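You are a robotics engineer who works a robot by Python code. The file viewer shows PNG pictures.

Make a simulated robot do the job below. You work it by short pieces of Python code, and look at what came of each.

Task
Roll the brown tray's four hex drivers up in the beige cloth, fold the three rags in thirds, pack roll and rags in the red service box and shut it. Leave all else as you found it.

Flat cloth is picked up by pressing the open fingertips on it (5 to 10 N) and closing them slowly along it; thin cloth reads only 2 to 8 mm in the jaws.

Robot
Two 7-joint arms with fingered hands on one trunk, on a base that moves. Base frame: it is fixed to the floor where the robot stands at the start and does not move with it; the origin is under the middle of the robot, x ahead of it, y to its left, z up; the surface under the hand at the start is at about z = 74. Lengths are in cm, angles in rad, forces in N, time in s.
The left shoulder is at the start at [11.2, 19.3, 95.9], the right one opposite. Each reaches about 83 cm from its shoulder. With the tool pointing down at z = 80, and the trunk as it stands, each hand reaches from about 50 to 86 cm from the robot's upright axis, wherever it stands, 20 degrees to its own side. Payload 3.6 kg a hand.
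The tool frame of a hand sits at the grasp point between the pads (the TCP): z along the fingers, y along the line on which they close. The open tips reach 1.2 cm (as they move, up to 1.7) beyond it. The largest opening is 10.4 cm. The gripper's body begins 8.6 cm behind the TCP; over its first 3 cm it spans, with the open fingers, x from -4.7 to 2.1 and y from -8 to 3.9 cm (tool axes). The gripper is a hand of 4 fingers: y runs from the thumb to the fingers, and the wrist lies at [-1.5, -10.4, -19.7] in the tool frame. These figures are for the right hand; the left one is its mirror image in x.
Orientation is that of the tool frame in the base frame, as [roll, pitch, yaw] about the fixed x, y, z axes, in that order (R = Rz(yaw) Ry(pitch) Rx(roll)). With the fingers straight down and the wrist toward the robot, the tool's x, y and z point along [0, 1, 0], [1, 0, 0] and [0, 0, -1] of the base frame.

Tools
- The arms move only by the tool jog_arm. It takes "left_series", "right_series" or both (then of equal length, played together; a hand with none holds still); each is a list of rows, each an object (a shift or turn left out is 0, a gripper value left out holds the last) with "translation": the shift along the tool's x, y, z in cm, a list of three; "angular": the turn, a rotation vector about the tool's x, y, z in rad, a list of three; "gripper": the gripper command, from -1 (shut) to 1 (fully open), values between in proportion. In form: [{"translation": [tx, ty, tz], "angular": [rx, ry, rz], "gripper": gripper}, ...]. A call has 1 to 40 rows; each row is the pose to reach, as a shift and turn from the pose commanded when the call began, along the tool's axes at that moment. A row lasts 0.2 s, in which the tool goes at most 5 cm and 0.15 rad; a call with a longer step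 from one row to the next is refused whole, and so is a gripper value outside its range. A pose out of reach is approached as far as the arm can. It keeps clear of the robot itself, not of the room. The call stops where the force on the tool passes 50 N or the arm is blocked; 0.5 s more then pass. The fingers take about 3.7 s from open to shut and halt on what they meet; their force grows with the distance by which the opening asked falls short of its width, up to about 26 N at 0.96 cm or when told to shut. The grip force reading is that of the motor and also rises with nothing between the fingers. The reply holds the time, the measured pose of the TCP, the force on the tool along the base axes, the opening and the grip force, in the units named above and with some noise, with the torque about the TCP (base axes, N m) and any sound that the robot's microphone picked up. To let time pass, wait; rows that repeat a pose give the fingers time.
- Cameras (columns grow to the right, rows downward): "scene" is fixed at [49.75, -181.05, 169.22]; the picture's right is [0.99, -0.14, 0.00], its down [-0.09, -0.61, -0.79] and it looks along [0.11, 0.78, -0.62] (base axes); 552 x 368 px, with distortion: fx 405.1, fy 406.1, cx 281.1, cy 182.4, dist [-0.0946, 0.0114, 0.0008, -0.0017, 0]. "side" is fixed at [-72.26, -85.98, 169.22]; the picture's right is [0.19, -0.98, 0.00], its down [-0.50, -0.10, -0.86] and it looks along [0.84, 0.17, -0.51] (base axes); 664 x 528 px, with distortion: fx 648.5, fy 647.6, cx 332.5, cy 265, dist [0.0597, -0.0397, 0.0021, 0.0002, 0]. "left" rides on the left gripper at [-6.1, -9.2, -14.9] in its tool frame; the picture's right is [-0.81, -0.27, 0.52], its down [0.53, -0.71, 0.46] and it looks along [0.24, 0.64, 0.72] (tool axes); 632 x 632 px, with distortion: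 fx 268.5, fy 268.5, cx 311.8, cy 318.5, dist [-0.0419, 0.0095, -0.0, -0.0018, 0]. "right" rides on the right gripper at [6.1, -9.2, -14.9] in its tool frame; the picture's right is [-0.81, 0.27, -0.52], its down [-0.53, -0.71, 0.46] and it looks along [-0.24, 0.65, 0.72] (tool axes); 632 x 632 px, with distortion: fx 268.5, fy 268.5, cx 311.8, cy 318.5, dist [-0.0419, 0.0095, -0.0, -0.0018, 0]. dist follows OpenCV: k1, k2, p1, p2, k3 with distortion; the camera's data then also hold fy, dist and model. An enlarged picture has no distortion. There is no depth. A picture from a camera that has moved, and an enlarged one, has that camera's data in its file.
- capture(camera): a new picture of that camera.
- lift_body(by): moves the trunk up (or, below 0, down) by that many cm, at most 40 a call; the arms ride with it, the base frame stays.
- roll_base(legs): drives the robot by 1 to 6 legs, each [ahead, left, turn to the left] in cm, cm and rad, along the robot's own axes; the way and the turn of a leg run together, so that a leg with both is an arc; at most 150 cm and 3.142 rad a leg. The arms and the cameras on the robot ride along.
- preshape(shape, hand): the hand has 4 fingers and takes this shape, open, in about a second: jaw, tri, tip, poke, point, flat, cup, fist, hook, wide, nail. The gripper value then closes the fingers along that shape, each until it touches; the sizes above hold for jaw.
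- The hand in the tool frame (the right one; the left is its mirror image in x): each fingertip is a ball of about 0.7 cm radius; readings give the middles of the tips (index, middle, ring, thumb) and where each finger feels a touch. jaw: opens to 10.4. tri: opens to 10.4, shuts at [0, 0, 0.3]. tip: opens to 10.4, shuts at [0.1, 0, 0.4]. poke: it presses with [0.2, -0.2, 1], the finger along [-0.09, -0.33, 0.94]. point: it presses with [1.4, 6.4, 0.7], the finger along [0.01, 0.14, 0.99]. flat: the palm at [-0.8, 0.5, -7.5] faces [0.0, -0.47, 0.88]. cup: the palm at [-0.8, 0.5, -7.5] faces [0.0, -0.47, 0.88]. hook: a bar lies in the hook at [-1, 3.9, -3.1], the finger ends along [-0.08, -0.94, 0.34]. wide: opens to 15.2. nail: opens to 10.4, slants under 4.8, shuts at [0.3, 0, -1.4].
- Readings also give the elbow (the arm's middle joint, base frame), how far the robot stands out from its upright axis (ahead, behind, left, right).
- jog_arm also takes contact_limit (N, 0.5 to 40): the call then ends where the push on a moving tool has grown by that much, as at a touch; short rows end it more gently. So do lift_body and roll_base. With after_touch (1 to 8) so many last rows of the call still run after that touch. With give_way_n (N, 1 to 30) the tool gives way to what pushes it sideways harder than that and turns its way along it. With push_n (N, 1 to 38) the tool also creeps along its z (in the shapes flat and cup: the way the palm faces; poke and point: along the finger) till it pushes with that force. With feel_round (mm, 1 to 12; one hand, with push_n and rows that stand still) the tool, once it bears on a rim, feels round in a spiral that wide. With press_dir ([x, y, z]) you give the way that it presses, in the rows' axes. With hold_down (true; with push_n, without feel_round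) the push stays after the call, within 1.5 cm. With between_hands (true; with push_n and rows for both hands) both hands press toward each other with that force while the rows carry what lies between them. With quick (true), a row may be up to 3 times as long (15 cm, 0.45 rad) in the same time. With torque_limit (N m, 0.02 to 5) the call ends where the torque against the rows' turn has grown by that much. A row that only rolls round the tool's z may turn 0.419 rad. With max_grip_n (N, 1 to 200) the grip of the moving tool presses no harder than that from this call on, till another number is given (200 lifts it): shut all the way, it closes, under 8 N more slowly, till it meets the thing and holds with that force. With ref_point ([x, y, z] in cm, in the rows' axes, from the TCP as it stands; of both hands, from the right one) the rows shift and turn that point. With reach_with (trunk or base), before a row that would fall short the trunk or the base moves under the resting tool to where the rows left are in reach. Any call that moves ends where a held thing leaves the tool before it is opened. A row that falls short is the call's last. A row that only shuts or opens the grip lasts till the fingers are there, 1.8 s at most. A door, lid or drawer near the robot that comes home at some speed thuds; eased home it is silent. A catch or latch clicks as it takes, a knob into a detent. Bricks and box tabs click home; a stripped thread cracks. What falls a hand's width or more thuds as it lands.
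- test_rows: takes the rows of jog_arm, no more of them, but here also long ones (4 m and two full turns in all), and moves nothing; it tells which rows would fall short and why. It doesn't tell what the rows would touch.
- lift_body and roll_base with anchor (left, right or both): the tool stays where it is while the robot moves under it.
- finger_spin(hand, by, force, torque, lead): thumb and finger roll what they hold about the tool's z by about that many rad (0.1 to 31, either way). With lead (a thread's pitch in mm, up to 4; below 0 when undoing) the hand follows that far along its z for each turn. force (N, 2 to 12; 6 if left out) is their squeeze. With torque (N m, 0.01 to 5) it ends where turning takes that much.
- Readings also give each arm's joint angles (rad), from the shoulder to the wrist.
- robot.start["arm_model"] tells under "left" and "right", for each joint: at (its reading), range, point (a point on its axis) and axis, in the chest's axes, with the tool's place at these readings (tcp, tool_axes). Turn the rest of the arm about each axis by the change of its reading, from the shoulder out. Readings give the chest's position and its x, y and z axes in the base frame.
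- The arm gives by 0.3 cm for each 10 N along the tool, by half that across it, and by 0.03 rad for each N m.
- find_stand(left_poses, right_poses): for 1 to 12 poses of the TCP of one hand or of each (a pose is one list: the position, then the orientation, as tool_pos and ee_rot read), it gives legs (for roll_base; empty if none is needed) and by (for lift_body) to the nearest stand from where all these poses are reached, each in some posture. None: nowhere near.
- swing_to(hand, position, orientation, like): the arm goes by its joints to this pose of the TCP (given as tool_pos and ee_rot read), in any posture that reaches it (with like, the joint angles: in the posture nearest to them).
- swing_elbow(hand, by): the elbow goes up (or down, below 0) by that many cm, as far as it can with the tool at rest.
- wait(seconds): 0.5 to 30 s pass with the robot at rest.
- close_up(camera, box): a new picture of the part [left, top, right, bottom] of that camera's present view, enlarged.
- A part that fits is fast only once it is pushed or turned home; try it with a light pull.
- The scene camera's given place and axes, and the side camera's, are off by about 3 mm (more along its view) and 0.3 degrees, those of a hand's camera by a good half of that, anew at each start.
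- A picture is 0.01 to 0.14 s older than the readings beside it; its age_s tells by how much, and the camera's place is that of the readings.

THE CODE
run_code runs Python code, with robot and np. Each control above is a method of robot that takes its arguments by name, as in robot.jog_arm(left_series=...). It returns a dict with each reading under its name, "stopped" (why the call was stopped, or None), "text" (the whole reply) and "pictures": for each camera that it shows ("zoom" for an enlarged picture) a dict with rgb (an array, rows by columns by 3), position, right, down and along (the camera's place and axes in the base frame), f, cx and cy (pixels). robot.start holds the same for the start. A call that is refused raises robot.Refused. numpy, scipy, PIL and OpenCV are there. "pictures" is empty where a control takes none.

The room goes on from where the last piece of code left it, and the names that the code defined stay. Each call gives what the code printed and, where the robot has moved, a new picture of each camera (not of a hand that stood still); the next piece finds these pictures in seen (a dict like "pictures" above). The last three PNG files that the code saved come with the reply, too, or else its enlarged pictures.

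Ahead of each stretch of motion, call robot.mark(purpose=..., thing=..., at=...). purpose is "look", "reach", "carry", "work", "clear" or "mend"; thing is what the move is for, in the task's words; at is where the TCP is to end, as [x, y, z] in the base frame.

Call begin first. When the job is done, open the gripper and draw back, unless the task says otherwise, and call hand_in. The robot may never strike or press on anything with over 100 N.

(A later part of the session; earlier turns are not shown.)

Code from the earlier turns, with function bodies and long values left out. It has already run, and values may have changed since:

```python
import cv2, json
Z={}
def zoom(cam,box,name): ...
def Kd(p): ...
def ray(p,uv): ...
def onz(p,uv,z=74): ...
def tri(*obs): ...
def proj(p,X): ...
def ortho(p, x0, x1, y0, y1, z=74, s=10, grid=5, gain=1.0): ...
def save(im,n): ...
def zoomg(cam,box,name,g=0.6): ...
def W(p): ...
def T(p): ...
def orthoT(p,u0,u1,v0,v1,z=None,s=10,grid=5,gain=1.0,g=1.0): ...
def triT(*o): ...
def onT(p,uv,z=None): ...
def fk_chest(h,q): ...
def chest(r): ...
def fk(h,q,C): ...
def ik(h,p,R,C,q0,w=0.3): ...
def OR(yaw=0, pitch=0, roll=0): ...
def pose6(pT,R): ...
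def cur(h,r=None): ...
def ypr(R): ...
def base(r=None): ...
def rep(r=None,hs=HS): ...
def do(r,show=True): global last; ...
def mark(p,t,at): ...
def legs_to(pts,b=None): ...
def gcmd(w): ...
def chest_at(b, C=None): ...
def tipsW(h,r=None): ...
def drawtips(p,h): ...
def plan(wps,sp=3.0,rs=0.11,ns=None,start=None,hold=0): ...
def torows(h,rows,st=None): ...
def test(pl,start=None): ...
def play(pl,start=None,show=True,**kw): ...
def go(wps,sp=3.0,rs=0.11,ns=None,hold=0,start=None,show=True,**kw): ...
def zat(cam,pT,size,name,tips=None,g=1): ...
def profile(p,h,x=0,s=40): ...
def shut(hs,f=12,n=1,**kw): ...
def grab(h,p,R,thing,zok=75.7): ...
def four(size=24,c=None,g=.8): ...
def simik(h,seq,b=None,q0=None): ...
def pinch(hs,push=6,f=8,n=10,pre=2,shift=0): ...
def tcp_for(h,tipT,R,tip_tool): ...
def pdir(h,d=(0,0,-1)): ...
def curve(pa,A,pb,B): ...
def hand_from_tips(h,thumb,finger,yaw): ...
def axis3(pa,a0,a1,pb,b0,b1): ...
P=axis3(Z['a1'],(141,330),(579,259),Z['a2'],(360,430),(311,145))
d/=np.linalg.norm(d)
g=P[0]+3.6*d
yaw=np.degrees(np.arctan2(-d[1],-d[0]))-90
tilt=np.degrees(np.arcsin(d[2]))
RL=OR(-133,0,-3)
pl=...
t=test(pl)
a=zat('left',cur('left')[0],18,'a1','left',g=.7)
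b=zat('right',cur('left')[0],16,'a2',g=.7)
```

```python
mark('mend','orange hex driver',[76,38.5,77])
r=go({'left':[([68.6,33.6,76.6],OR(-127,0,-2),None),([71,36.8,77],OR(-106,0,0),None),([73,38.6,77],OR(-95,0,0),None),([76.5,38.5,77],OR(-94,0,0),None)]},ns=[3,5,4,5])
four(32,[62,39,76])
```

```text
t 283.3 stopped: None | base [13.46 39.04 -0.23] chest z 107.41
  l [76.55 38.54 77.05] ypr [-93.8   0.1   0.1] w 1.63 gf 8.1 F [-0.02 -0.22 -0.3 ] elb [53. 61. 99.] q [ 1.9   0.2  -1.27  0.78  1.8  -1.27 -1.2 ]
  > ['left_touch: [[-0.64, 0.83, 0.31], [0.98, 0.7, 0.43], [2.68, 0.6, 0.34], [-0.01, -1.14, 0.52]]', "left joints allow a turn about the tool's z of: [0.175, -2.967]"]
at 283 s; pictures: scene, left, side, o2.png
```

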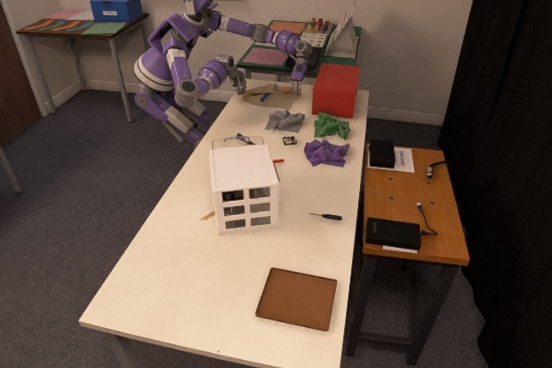

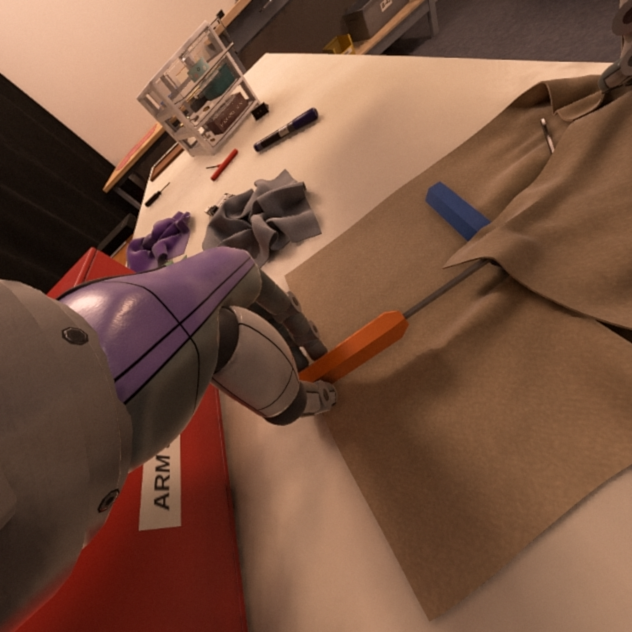

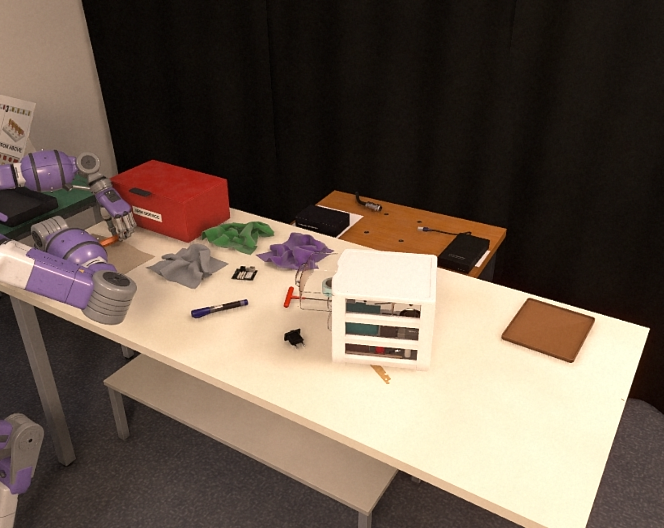

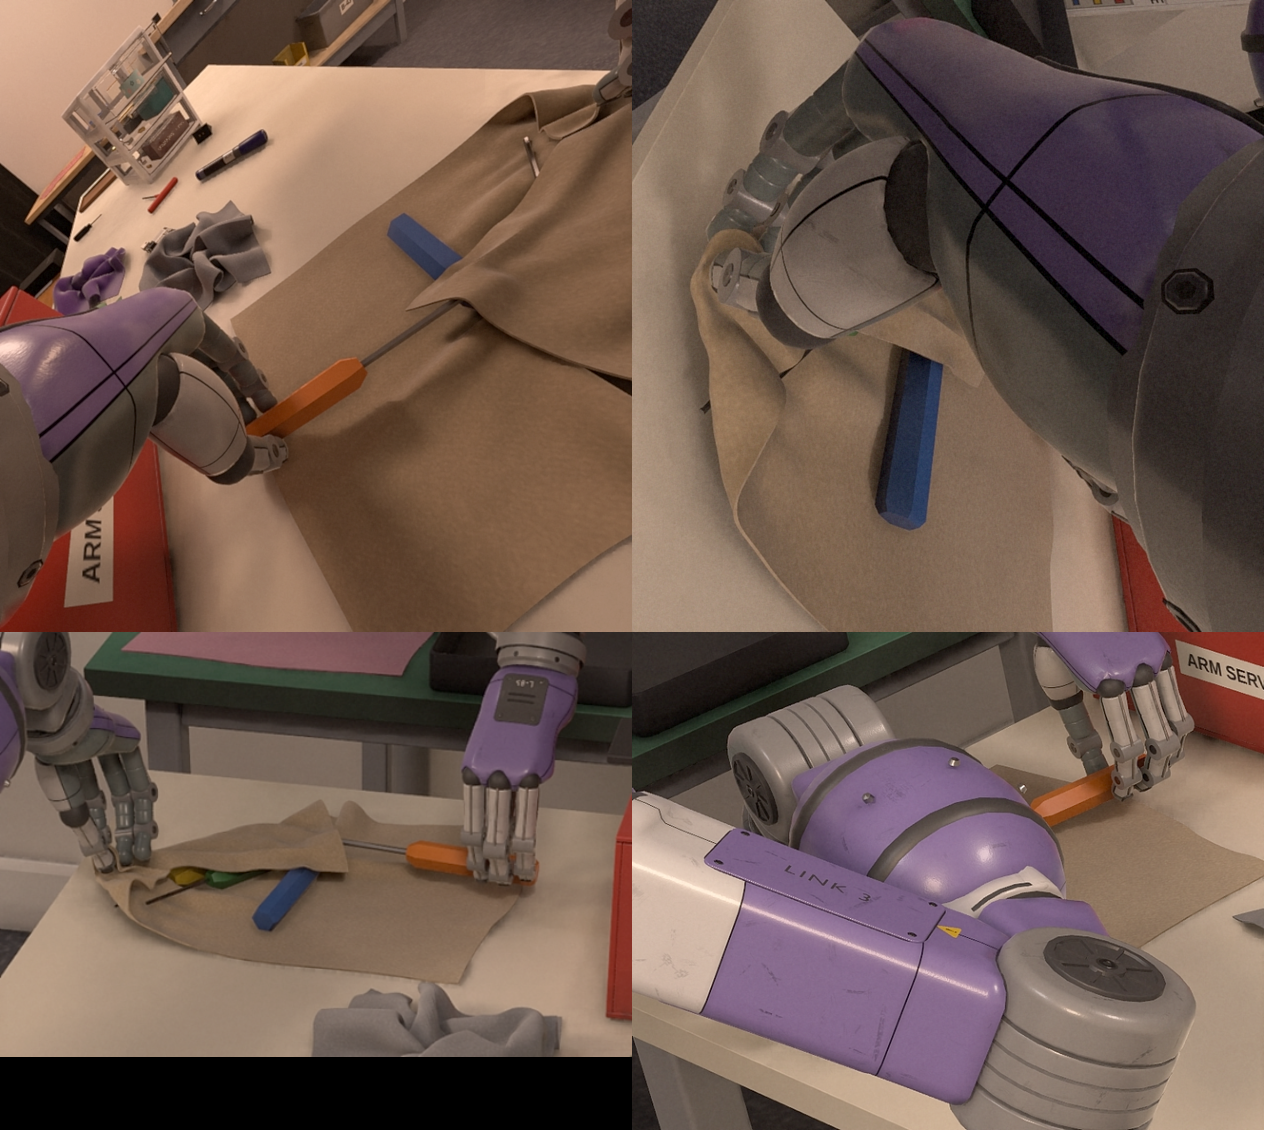

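```python
four(40,(60,38,75))
```

```text
at 283 s; pictures: o2.png
```

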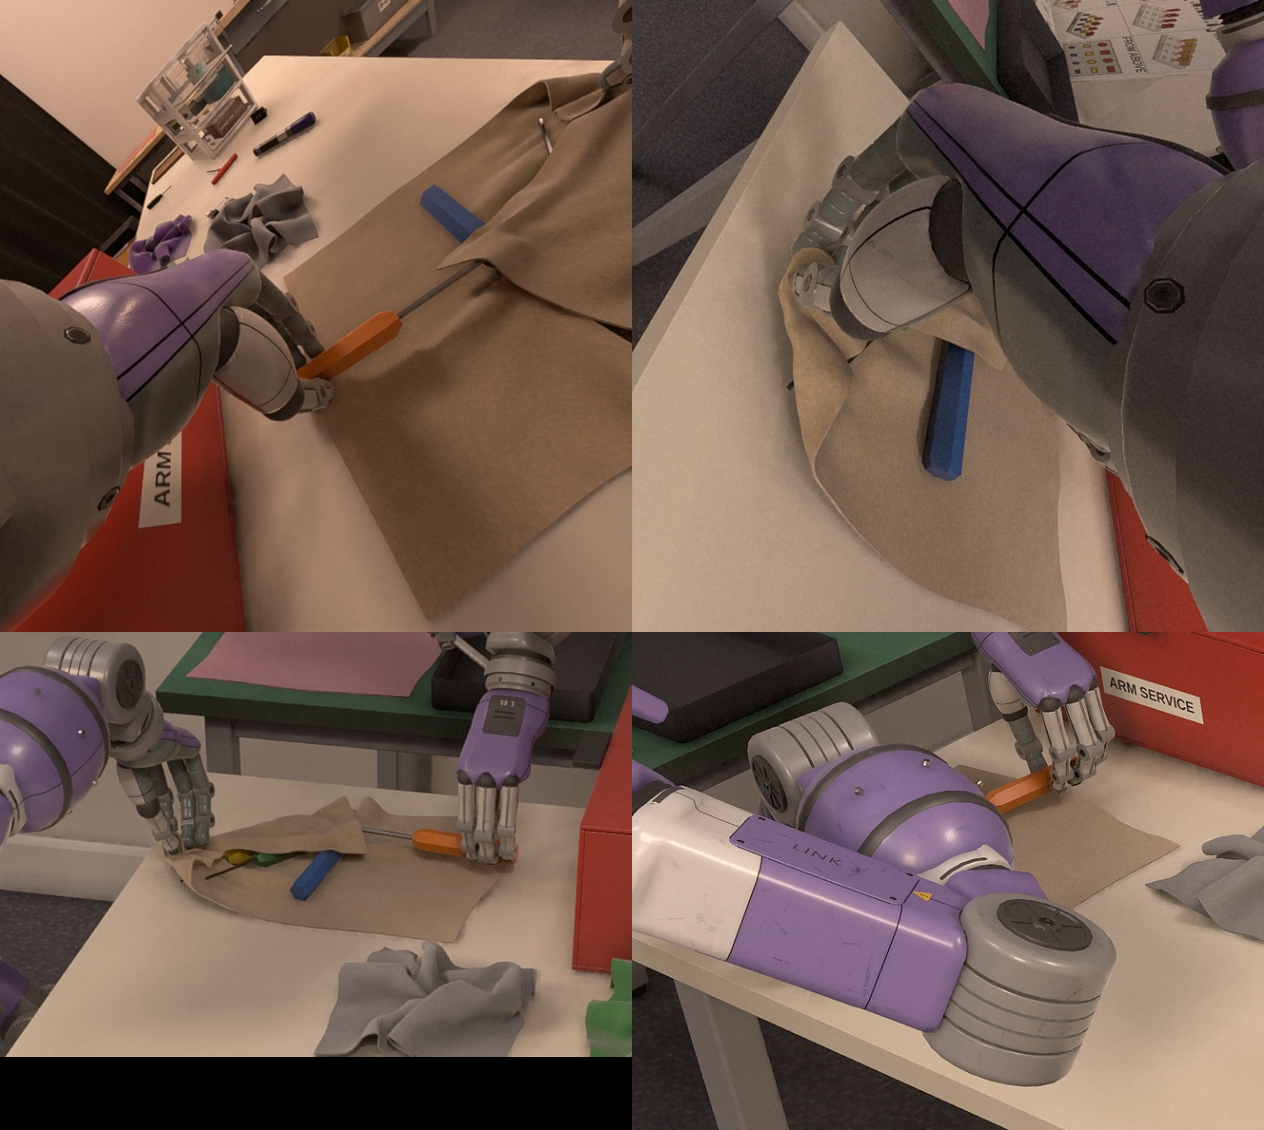

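```python
rep()
a=zat('left',(62,38,76),14,'b1',g=.75); save(a['im'],'o1')
b=zat('scene',(57,36,75),18,'b2',g=.8); save(b['im'],'o2')
c=zat('right',(52,32,75),20,'b3',g=.7); save(c['im'],'o3')
```

```text
t 283.3 stopped: None | base [13.46 39.04 -0.23] chest z 107.41
  l [76.55 38.54 77.05] ypr [-93.8   0.1   0.1] w 1.63 gf 8.1 F [-0.02 -0.22 -0.3 ] elb [53. 61. 99.] q [ 1.9   0.2  -1.27  0.78  1.8  -1.27 -1.2 ]
  r [47.87 33.04 76.97] ypr [ 90.1   0.  -12.4] w 0.61 gf 11.8 F [1.   0.48 0.3 ] elb [37. -5. 92.] q [ 1.35  0.96 -1.11  2.48  1.05 -1.09 -0.27]
  > ['left_touch: [[-0.64, 0.83, 0.31], [0.98, 0.7, 0.43], [2.68, 0.6, 0.34], [-0.01, -1.14, 0.52]]', "left joints allow a turn about the tool's z of: [0.175, -2.967]"]
at 283 s; pictures: o1.png, o2.png, o3.png
```

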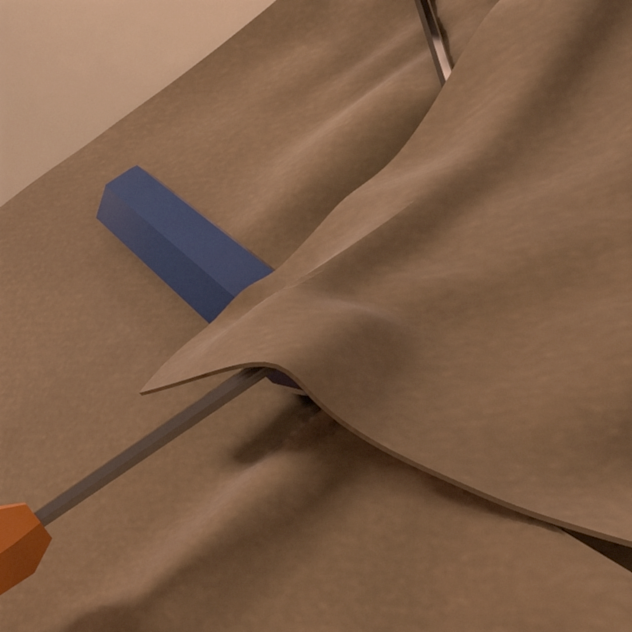

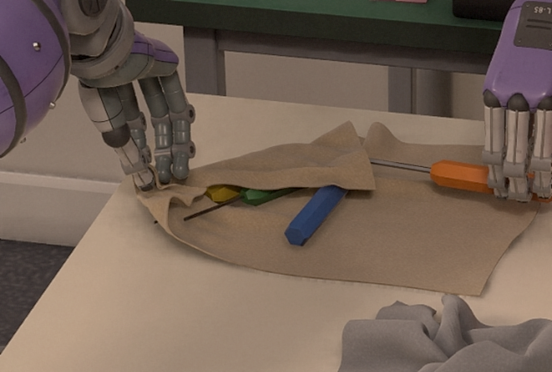

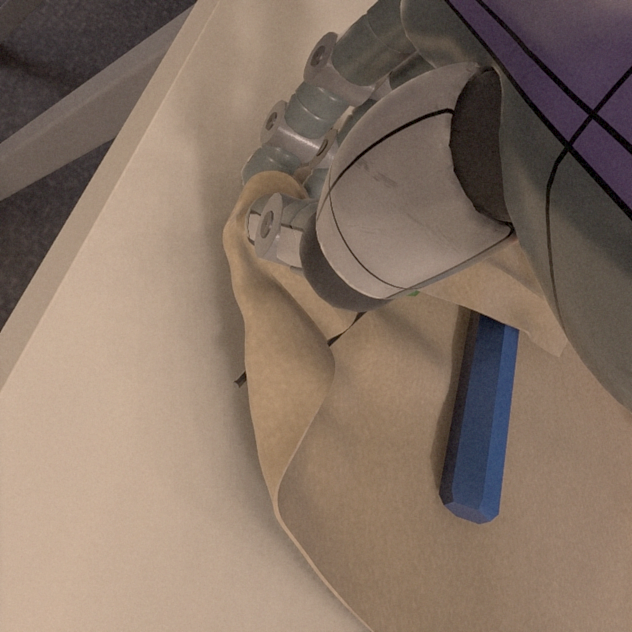

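```python
pl_=robot.capture(camera='left')['pictures']['left']
im=orthoT(pl_,40,86,18,60,s=20,g=.75); save(im,'o1')
b=zat('scene',(60,38,75),28,'b2',g=.8)
save(orthoT(b,40,86,18,60,s=20,g=.8),'o2')
print(triT((Z['b1'],(141,392)),(zat('scene',(57,36,75),18,'b2',g=.8),(376,190))))
```

```text
(array([65.22, 36.5 , 75.55]), array([0.26, 0.26]))
at 283 s; pictures: o1.png, o2.png
```

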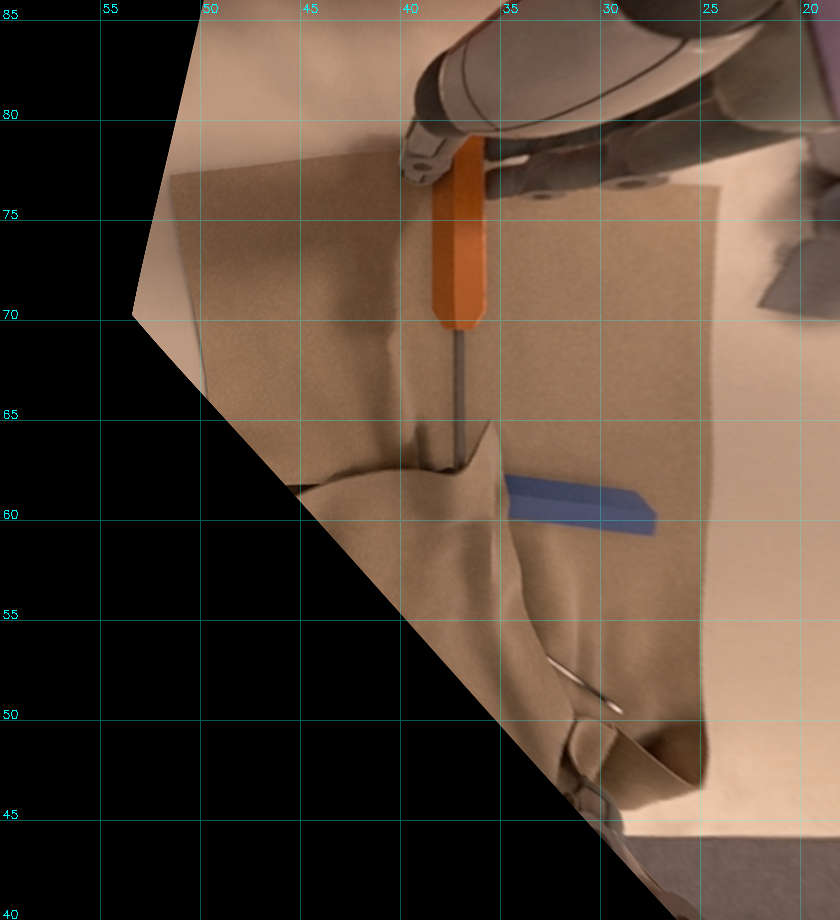

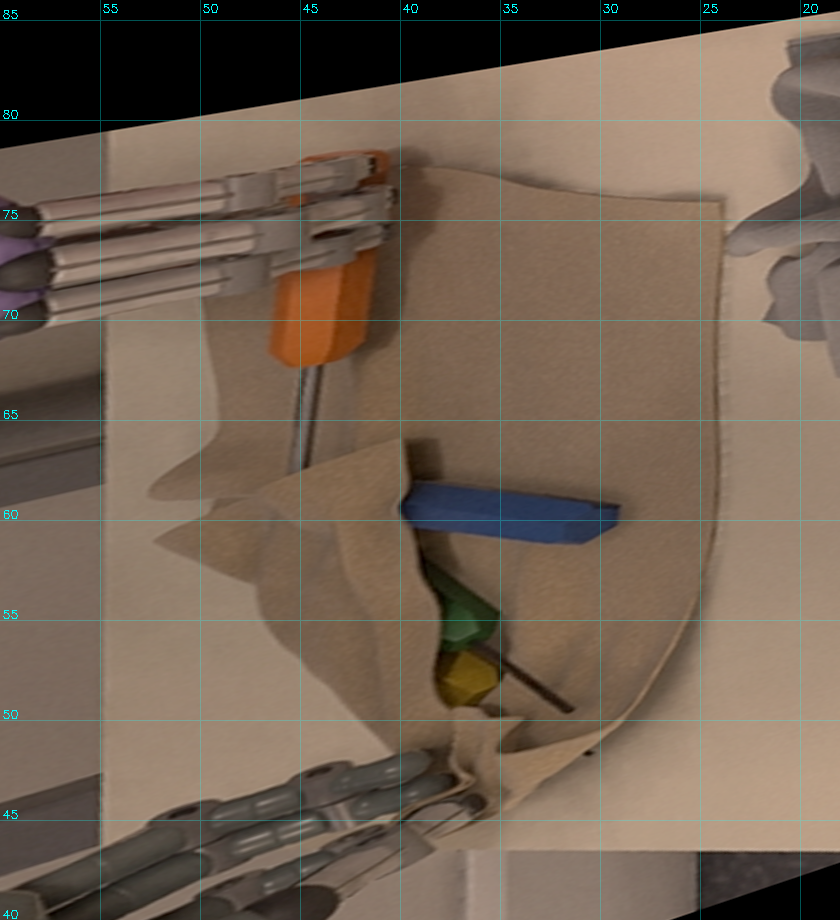

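```python
mark('mend','orange hex driver',[70,40.7,75.3])
r=go({'left':[([77.4,38.5,77.3],None,None),([75,40,79],OR(-65),None),([70,40.7,77.0],OR(-4.5),None)]},ns=[3,6,10])
if not r['stopped']:
    r=go({'left':[([70,40.7,75.2],None,None)]},ns=[4],contact_limit=2)
four(26,(62,38,75))
```

```text
t 287.6 stopped: None | base [13.46 39.04 -0.23] chest z 107.36
  l [69.95 40.66 77.02] ypr [-4.7 -0.1  0.1] w 1.5 gf 7.7 F [-0.07 -0.67 -0.5 ] elb [50. 70. 98.] q [ 1.87  0.5  -1.5   1.83  0.67 -1.37  1.31]
  > ['left_touch: [[-0.59, 0.82, 0.3], [1.19, 0.83, 0.43], [2.78, 0.54, 0.39], [0.03, -1.22, 0.54]]', "left joints allow a turn about the tool's z of: [2.618, -2.269]"]
t 289.1 stopped: stopped in row 4 (left hand): the force on the tool changed by as much as was asked; the commanded pose now lies on the row's line, as far along as the tool got | base [13.46 39.04 -0.23] chest z 107.36
  l [70.   40.66 75.56] ypr [-4.7 -0.1  0.2] w 1.46 gf 8.3 F [ 0.27 -0.43  0.8 ] elb [50. 70. 97.] q [ 1.84  0.5  -1.51  1.81  0.64 -1.35  1.31]
  > ['left_touch: [[-0.76, 0.8, 0.3], [1.15, 0.67, 0.38], [2.73, 0.53, 0.31], [-0.12, -1.22, 0.56]]', "left joints allow a turn about the tool's z of: [2.618, -2.269]", "stopped in row 4 (left hand): the force on the tool changed by as much as was asked; the commanded pose now lies on the row's line, as far along as the tool got"]
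at 289 s; pictures: scene, left, side, o2.png
```

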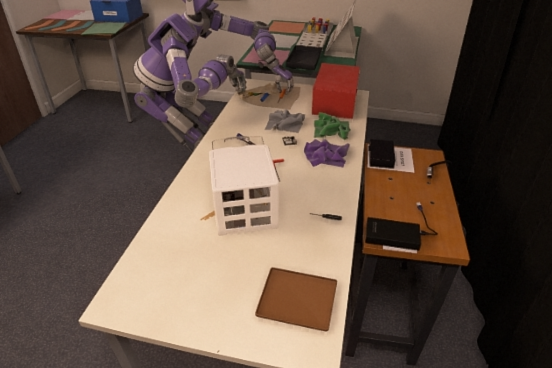

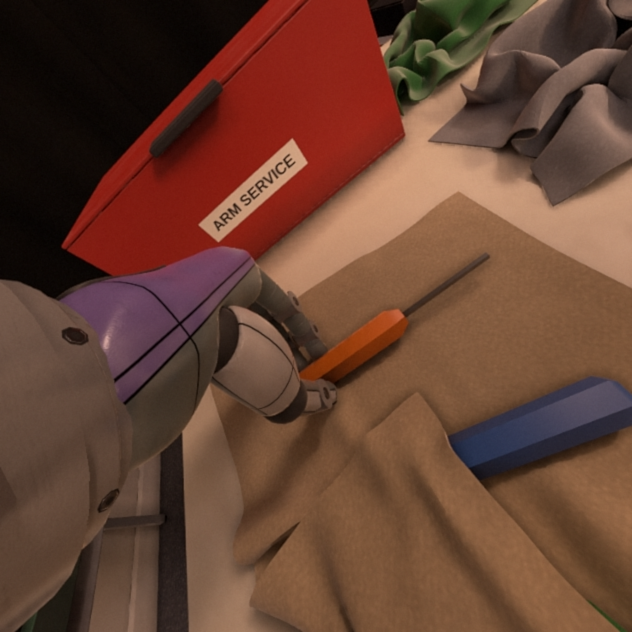

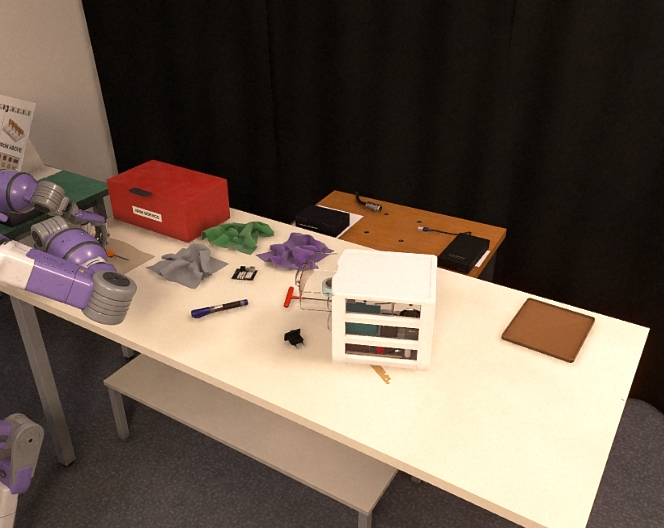

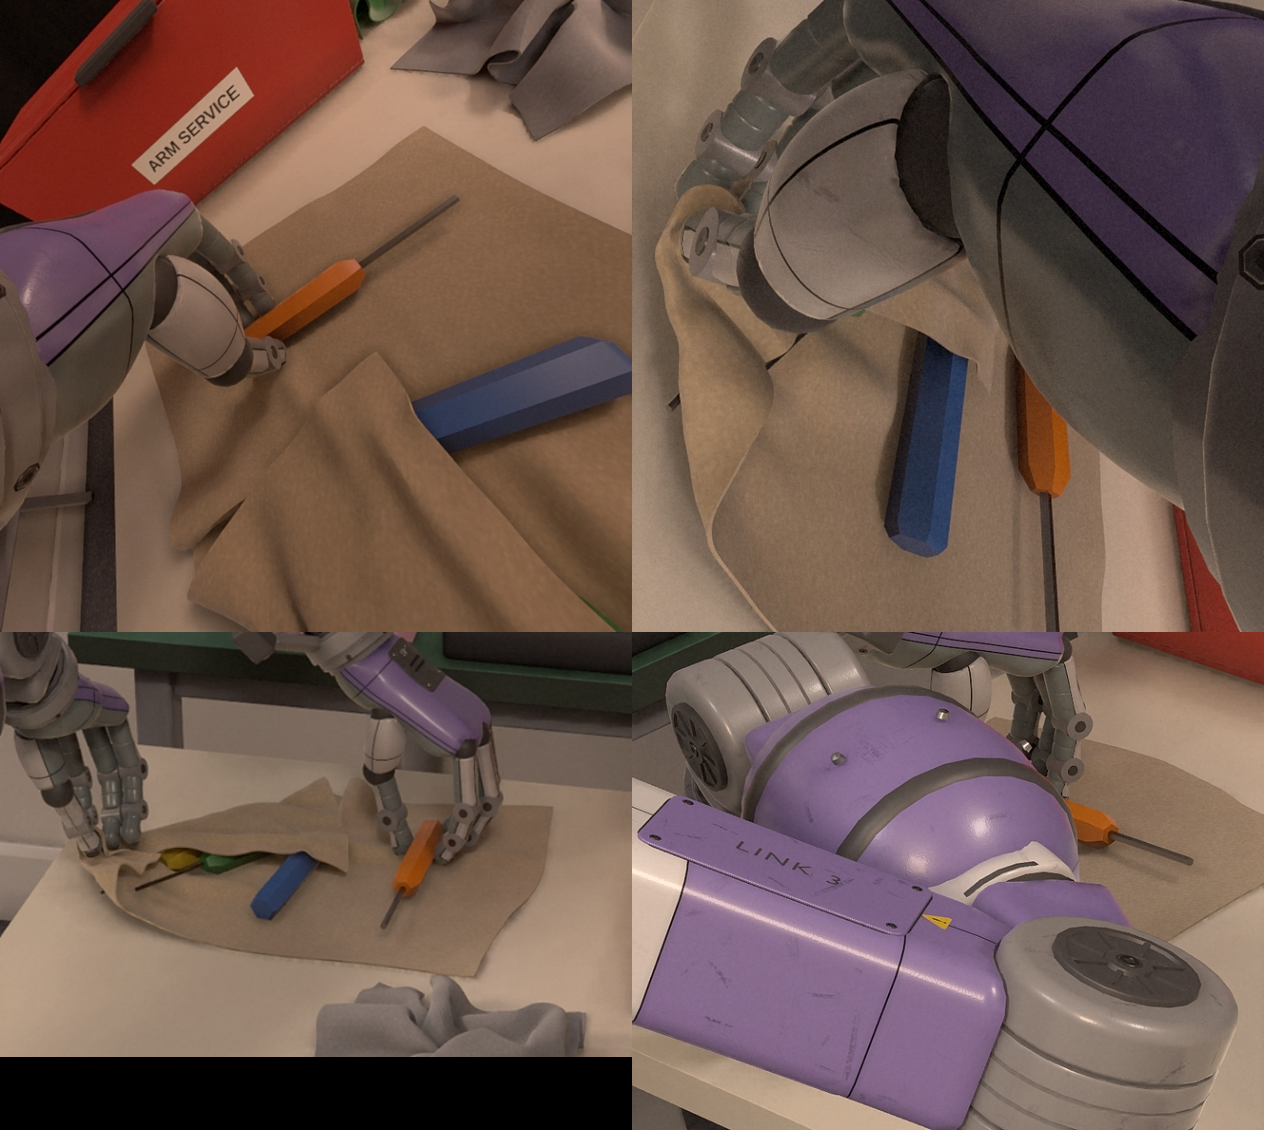

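```python
a=zat('left',(62,40,75),16,'b1',g=.75); save(a['im'],'o1')
b=zat('scene',(62,40,75),12,'b2',g=.8); save(cv2.resize(b['im'],None,fx=2,fy=2,interpolation=cv2.INTER_CUBIC),'o2')
pl_=robot.capture(camera='left')['pictures']['left']
save(orthoT(pl_,46,80,22,58,z=75,s=24,g=.75),'o3')
```

```text
at 289 s; pictures: o1.png, o2.png, o3.png
```

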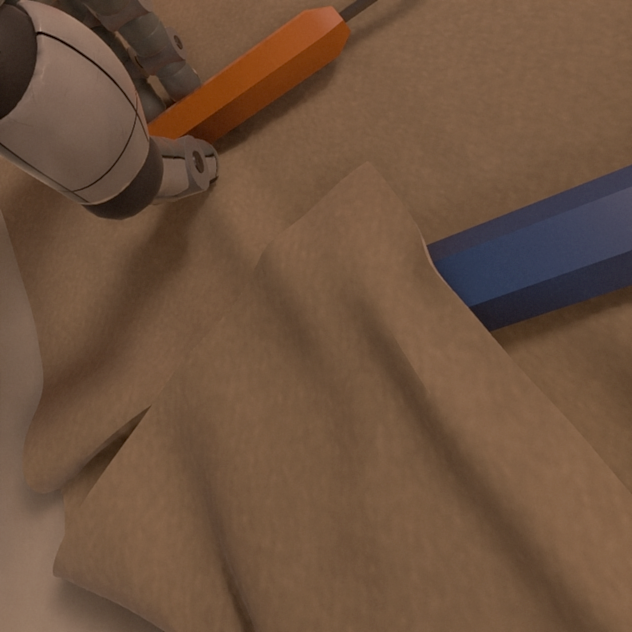

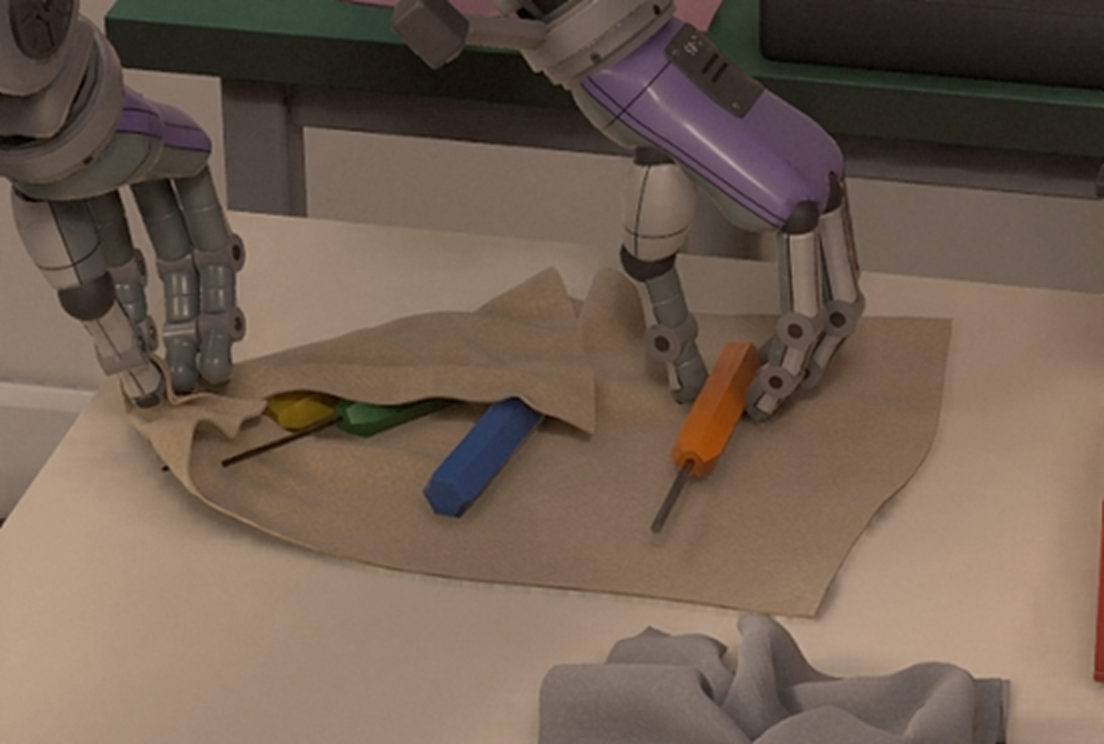

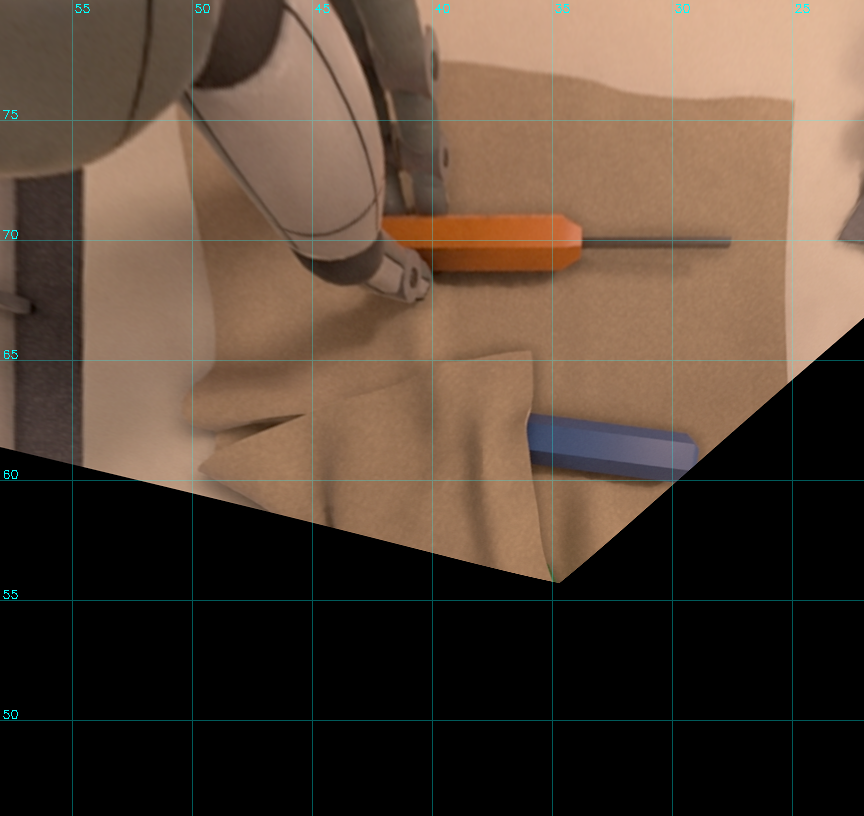

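```python
A=Z['b1'];B=Z['b2']
print(triT((A,(368,161)),(B,(594/2,434/2))))
print(triT((A,(53,573)),(B,(554/2,267/2))))
print(triT((A,(427,248)),(B,(536/2,410/2))))
curve(A,[(330,190),(290,225),(265,250),(235,297),(190,355),(150,408),(100,480)],B,[(594/2,434/2),(594/2,380/2),(586/2,360/2),(578/2,320/2),(568/2,295/2),(554/2,267/2)])
print(tipsW('left').round(1), T(tipsW('left')).round(1))
```

```text
(array([64.99, 35.74, 74.89]), array([0.38, 0.38]))
(array([60.14, 48.84, 75.72]), array([0.3, 0.3]))
(array([62.43, 35.85, 75.51]), array([0.2, 0.2]))
(330, 190) [63.86 36.71 79.1 ] 0.13
(290, 225) [63.36 37.67 79.74] 0.4
(265, 250) [63.23 38.46 79.4 ] 0.53
(235, 297) [62.9  39.76 78.78] 0.52
(190, 355) [62.48 41.73 77.9 ] 0.64
(150, 408) [62.04 43.74 76.98] 0.75
(100, 480) [61.33 46.79 75.57] 0.82
[[80.7 12.7 75.2]
 [81.5 14.3 75.2]
 [81.7 15.9 75.6]
 [78.2 14.4 75.3]] [[71.2 40.  75.2]
 [71.4 41.7 75.2]
 [71.1 43.3 75.6]
 [68.3 40.6 75.3]]
at 289 s; pictures: none, as the robot has not moved
```

```python
simik('left',[([67,39,79],OR(-45)),([64.15,37,75.5],OR(-82)),([57,43,84],OR(-75)),([47,50,77],OR(-70)),([47,50,77],OR(-45)),([47,50,77],OR(-20)),([45,51,76],OR(-90)),([45,51,76],OR(-90,0,15))])
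print([ (j['range']) for j in robot.start['arm_model']['left']['joints']] if 'joints' in robot.start['arm_model']['left'] else robot.start['arm_model']['left'])
```

```text
l [67 39 79] [-45.  -0.   0.] q [ 1.91  0.63 -1.47  1.87  1.03 -1.    0.54] err 0.0 0.00 elb [49. 74. 99.] wr [61. 47. 99.]
  l [64.15 37.   75.5 ] [-82.  -0.   0.] q [ 1.78  0.56 -1.39  1.68  1.48 -0.97 -0.41] err 0.0 0.00 elb [49. 72. 96.] wr [64. 48. 95.]
  l [57 43 84] [-75.  -0.   0.] q [ 1.87  0.87 -1.3   2.15  1.46 -1.06 -0.06] err 0.0 0.00 elb [ 44.  80. 100.] wr [ 56.  53. 104.]
  l [47 50 77] [-70.  -0.   0.] q [ 1.63  1.26 -1.41  2.5   1.16 -0.84  0.04] err 0.0 0.00 elb [ 33.  87. 100.] wr [45. 60. 97.]
  l [47 50 77] [-45.  -0.   0.] q [ 1.5   1.2  -1.32  2.51  0.82 -0.97  0.59] err 2.7 0.05 elb [34. 86. 98.] wr [44. 59. 96.]
  l [47 50 77] [-20.  -0.   0.] q [ 1.41  1.   -1.26  2.51  0.56 -1.38  1.09] err 4.9 0.08 elb [37. 82. 93.] wr [44. 54. 95.]
  l [45 51 76] [-90.  -0.   0.] q [ 1.37  1.24 -1.13  2.43  1.47 -0.96 -0.53] err 0.0 0.00 elb [32. 86. 98.] wr [46. 61. 96.]
  l [45 51 76] [-90.  -0.  15.] q [ 1.27  1.32 -1.14  2.51  1.19 -0.79 -0.54] err 1.5 0.03 elb [30. 87. 99.] wr [43. 62. 95.]
{'at': [1.34582, 1.25611, -0.06405, 2.36754, 1.30271, -1.75196, 0.78208], 'range': [[-1.15192, 2.96706], [-0.40143, 2.56563], [-2.56563, 2.56563], [0.03491, 2.51327], [-2.86234, 2.86234], [-2.00713, 2.00713], [-3.00197, 3.00197]], 'point': [[2.0, 12.46, 0.0], [2.0, 19.26, 0.0], [4.82, 28.16, -0.65], [12.24, 48.87, 0.64], [13.27, 44.37, 9.14], [12.9, 30.79, 23.23], [18.26, 30.79, 22.0]], 'axis': [[0.0, -1.0, 0.0], [0.2232, 0.0, 0.9748], [-0.3017, -0.9509, 0.0691], [0.9107, -0.3089, -0.2741], [0.0186, 0.6938, -0.7199], [-0.1566, -0.7091, -0.6875], [-0.9747, -0.0015, 0.2236]], 'slides': [False, False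, False, False, False, False, False], 'tcp': [33.6, 29.32, 14.87], 'tool_axes': [[-0.0014, 1.0, 0.0008], [0.7651, 0.0005, 0.6439], [0.6439, 0.0015, -0.7651]]}
at 289 s; pictures: none, as the robot has not moved
```

```python
mark('mend','beige cloth',[64.2,36.9,77.2])
p,R=cur('left')
r=go({'left':[(p,None,2.3),([70,40.7,78.2],None,2.6),([67,39,79.3],OR(-45),3.4),([64.2,36.9,77.4],OR(-84),4.0)]},ns=[2,3,7,7])
c=(64,37,75)
a=zat('left',c,14,'b1',tips='left',g=.75); b=zat('scene',c,12,'b2',g=.8); cc=zat('right',c,14,'b3',g=.75)
save(a['im'],'o1'); save(cv2.resize(b['im'],None,fx=2,fy=2,interpolation=cv2.INTER_CUBIC),'o2')
print(T(tipsW('left')).round(2))
```

```text
t 293.8 stopped: None | base [13.46 39.04 -0.23] chest z 107.27
  l [64.2  36.99 77.37] ypr [-84.    0.1  -0.2] w 3.95 gf 0.1 F [0.06 0.13 0.2 ] elb [49. 72. 99.] q [ 1.9   0.57 -1.49  1.68  1.6  -0.93 -0.44]
  > ["left joints allow a turn about the tool's z of: [2.618, -3.142]"]
[[63.96 34.24 76.96]
 [65.58 34.42 77.01]
 [67.16 34.59 77.25]
 [63.99 39.65 77.08]]
at 294 s; pictures: scene, left, side, o1.png, o2.png
```

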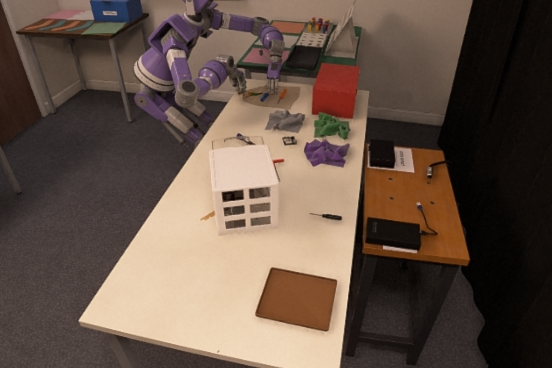

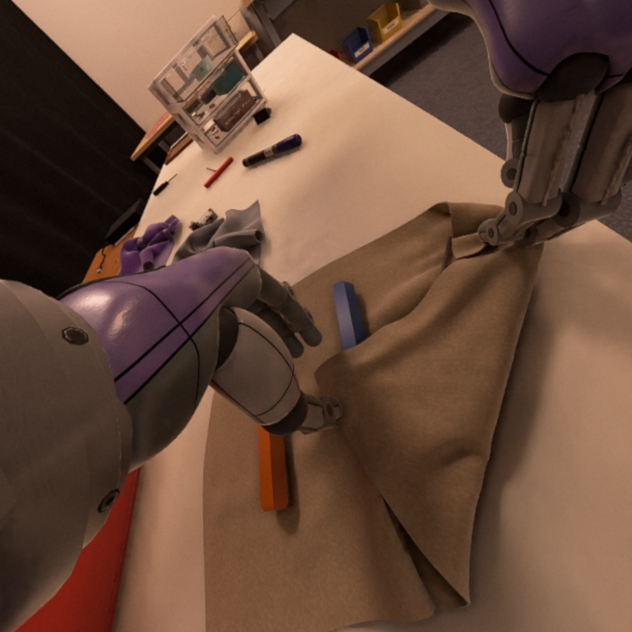

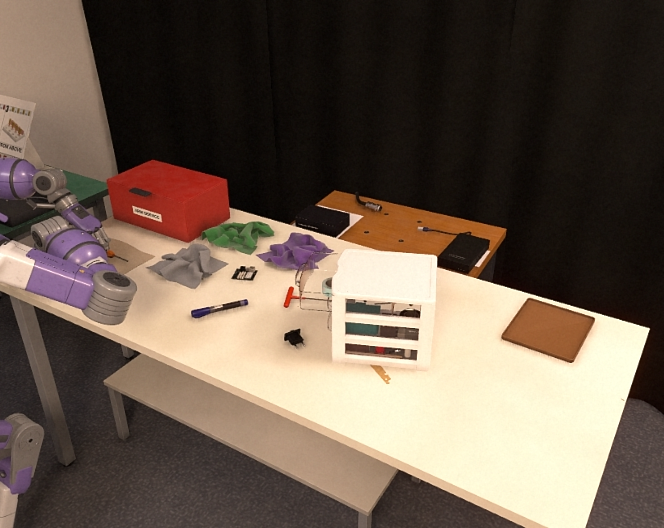

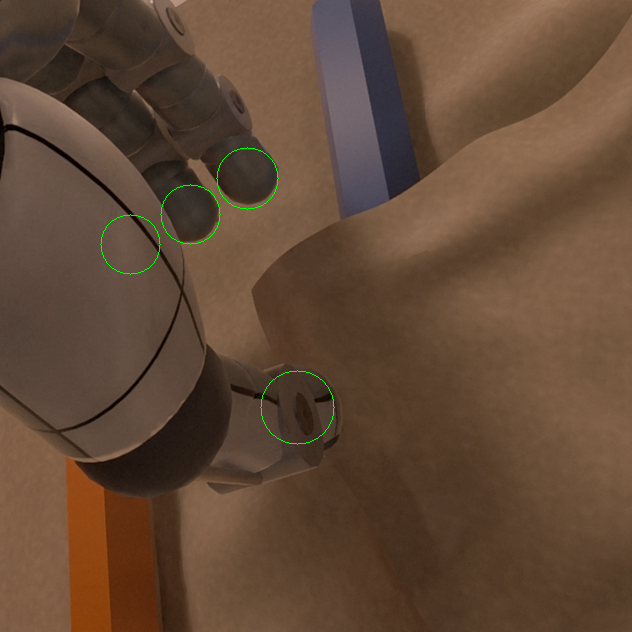

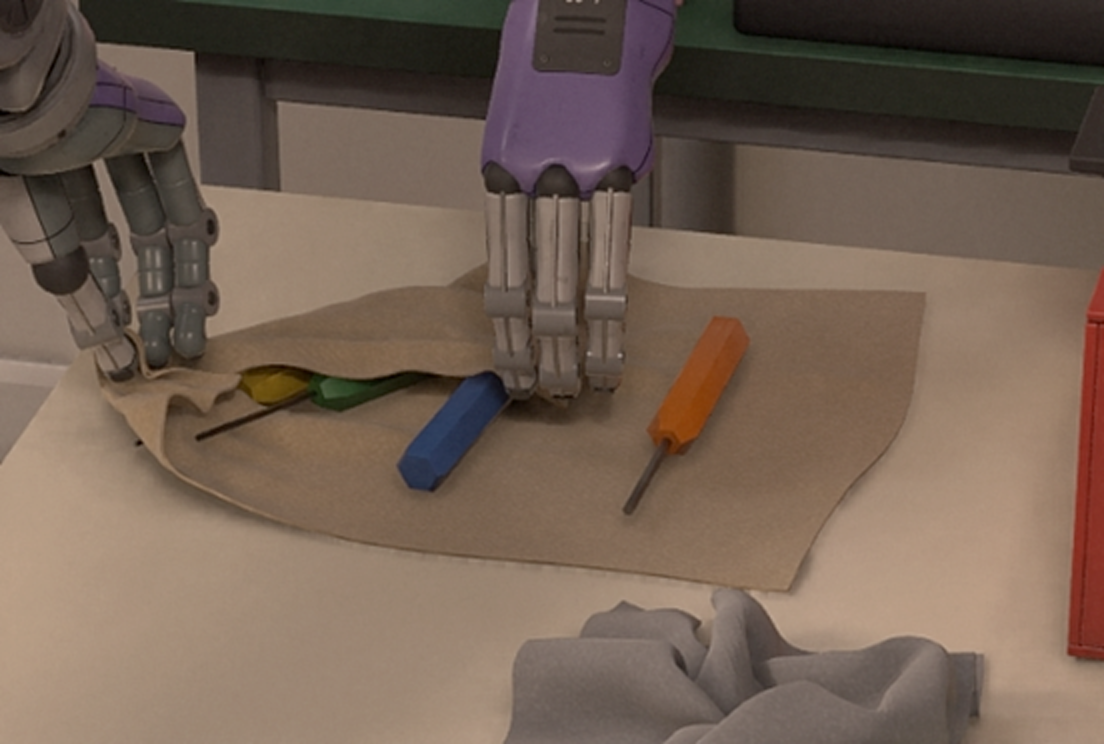

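```python
mark('mend','beige cloth',[64.1,38.3,75.6])
R=OR(-84,-8)
r=go({'left':[([64.25,36.9,75.85],R,4.0),([64.1,38.3,75.6],R,0.0)]},ns=[4,10],hold=1,max_grip_n=12,contact_limit=6)
c=(64,38,75)
a=zat('left',c,14,'b1',tips='left',g=.75); b=zat('scene',c,12,'b2',g=.8); cc=zat('right',c,14,'b3',g=.75)
save(a['im'],'o1'); save(cv2.resize(b['im'],None,fx=2,fy=2,interpolation=cv2.INTER_CUBIC),'o2')
print(T(tipsW('left')).round(2))
```

```text
t 298.1 stopped: None | base [13.46 39.04 -0.23] chest z 107.36
  l [64.11 38.25 75.67] ypr [-84.   -7.8   0. ] w 1.02 gf 11.7 F [ 0.13 -0.91  0.2 ] elb [ 50.  71. 100.] q [ 1.95  0.52 -1.57  1.65  1.55 -1.   -0.39]
  > ["left joints allow a turn about the tool's z of: [2.443, -3.316]"]
[[63.54 37.16 75.25]
 [65.23 37.57 75.4 ]
 [66.93 37.76 75.47]
 [64.01 38.52 75.73]]
at 298 s; pictures: scene, left, side, o1.png, o2.png
```

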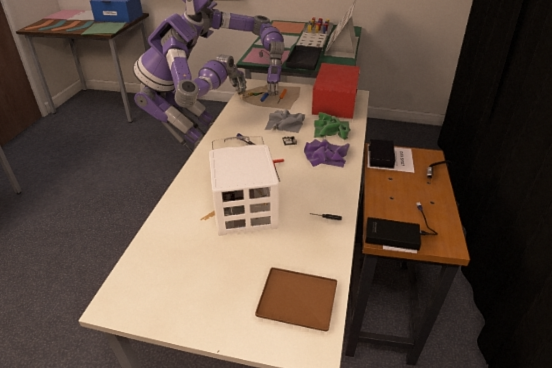

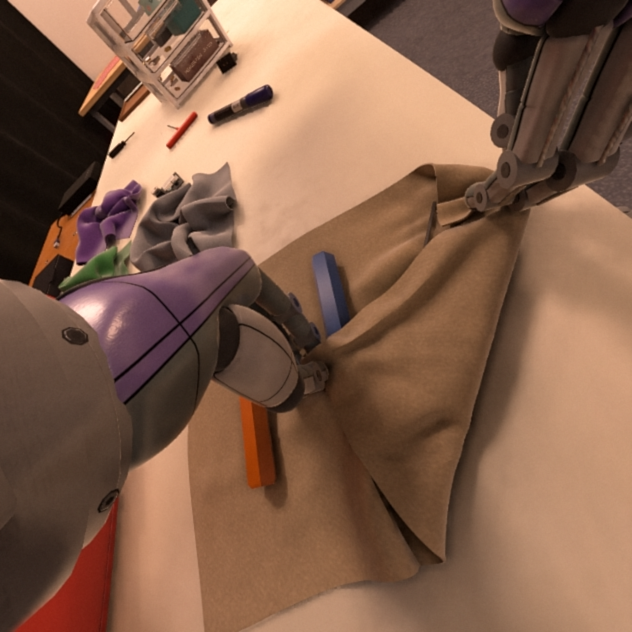

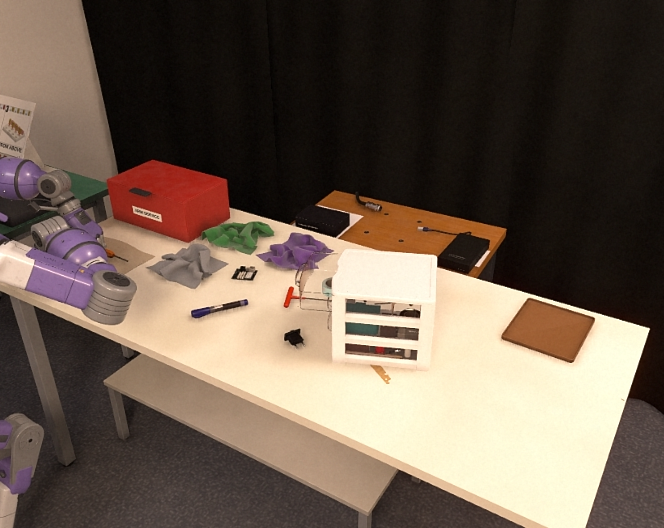

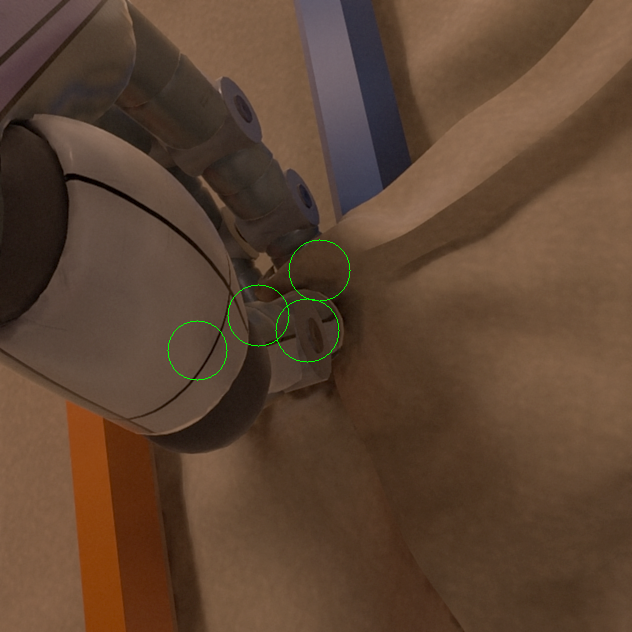

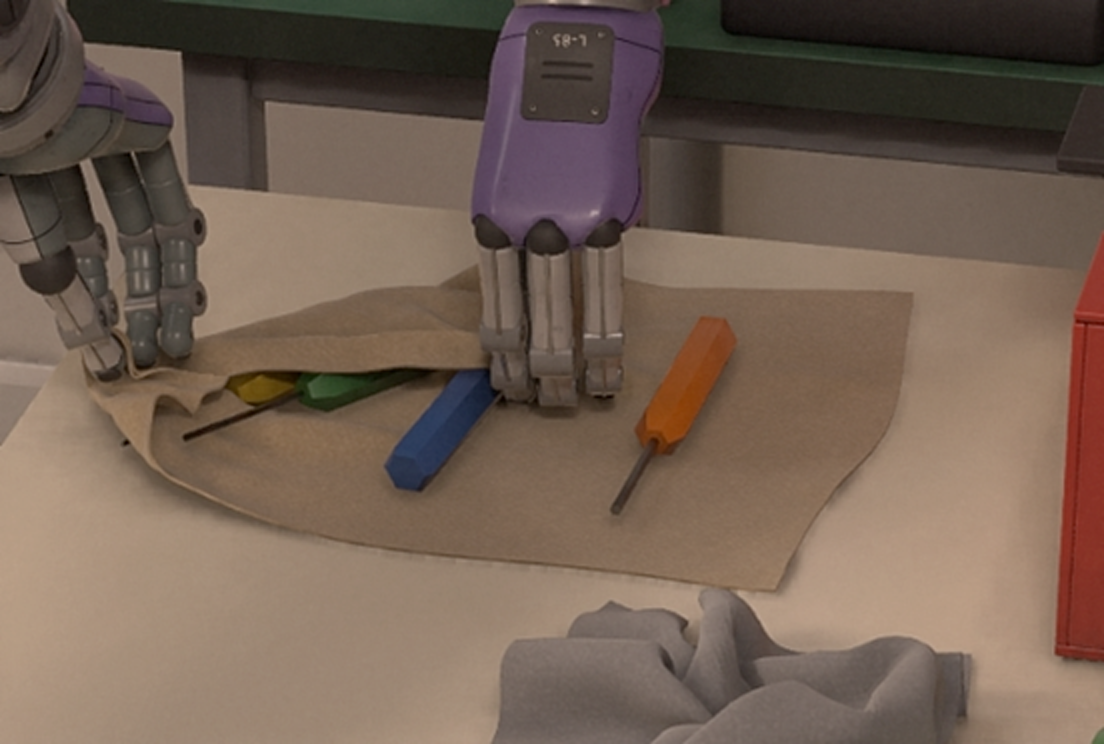

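```python
mark('mend','beige cloth',[45.5,49.6,76.8])
r=go({'left':[([62.3,39,80],OR(-84,-4),None),([55,44,82.5],OR(-86),None),([48.5,49,79.5],OR(-88),None),([45.5,49.6,76.8],OR(-88),None)]},sp=1.6)
four(36,(56,40,75))
```

```text
t 302.4 stopped: None | base [13.46 39.04 -0.23] chest z 107.34
  l [45.52 49.54 76.79] ypr [-87.9  -0.3   0.1] w 0.64 gf 12.1 F [ 1.16 -2.56 -0.1 ] elb [ 35.  86. 101.] q [ 1.77  1.22 -1.54  2.44  1.44 -0.84 -0.38]
  > ["left joints allow a turn about the tool's z of: [3.665, -0.175]"]
at 302 s; pictures: scene, left, side, o2.png
```

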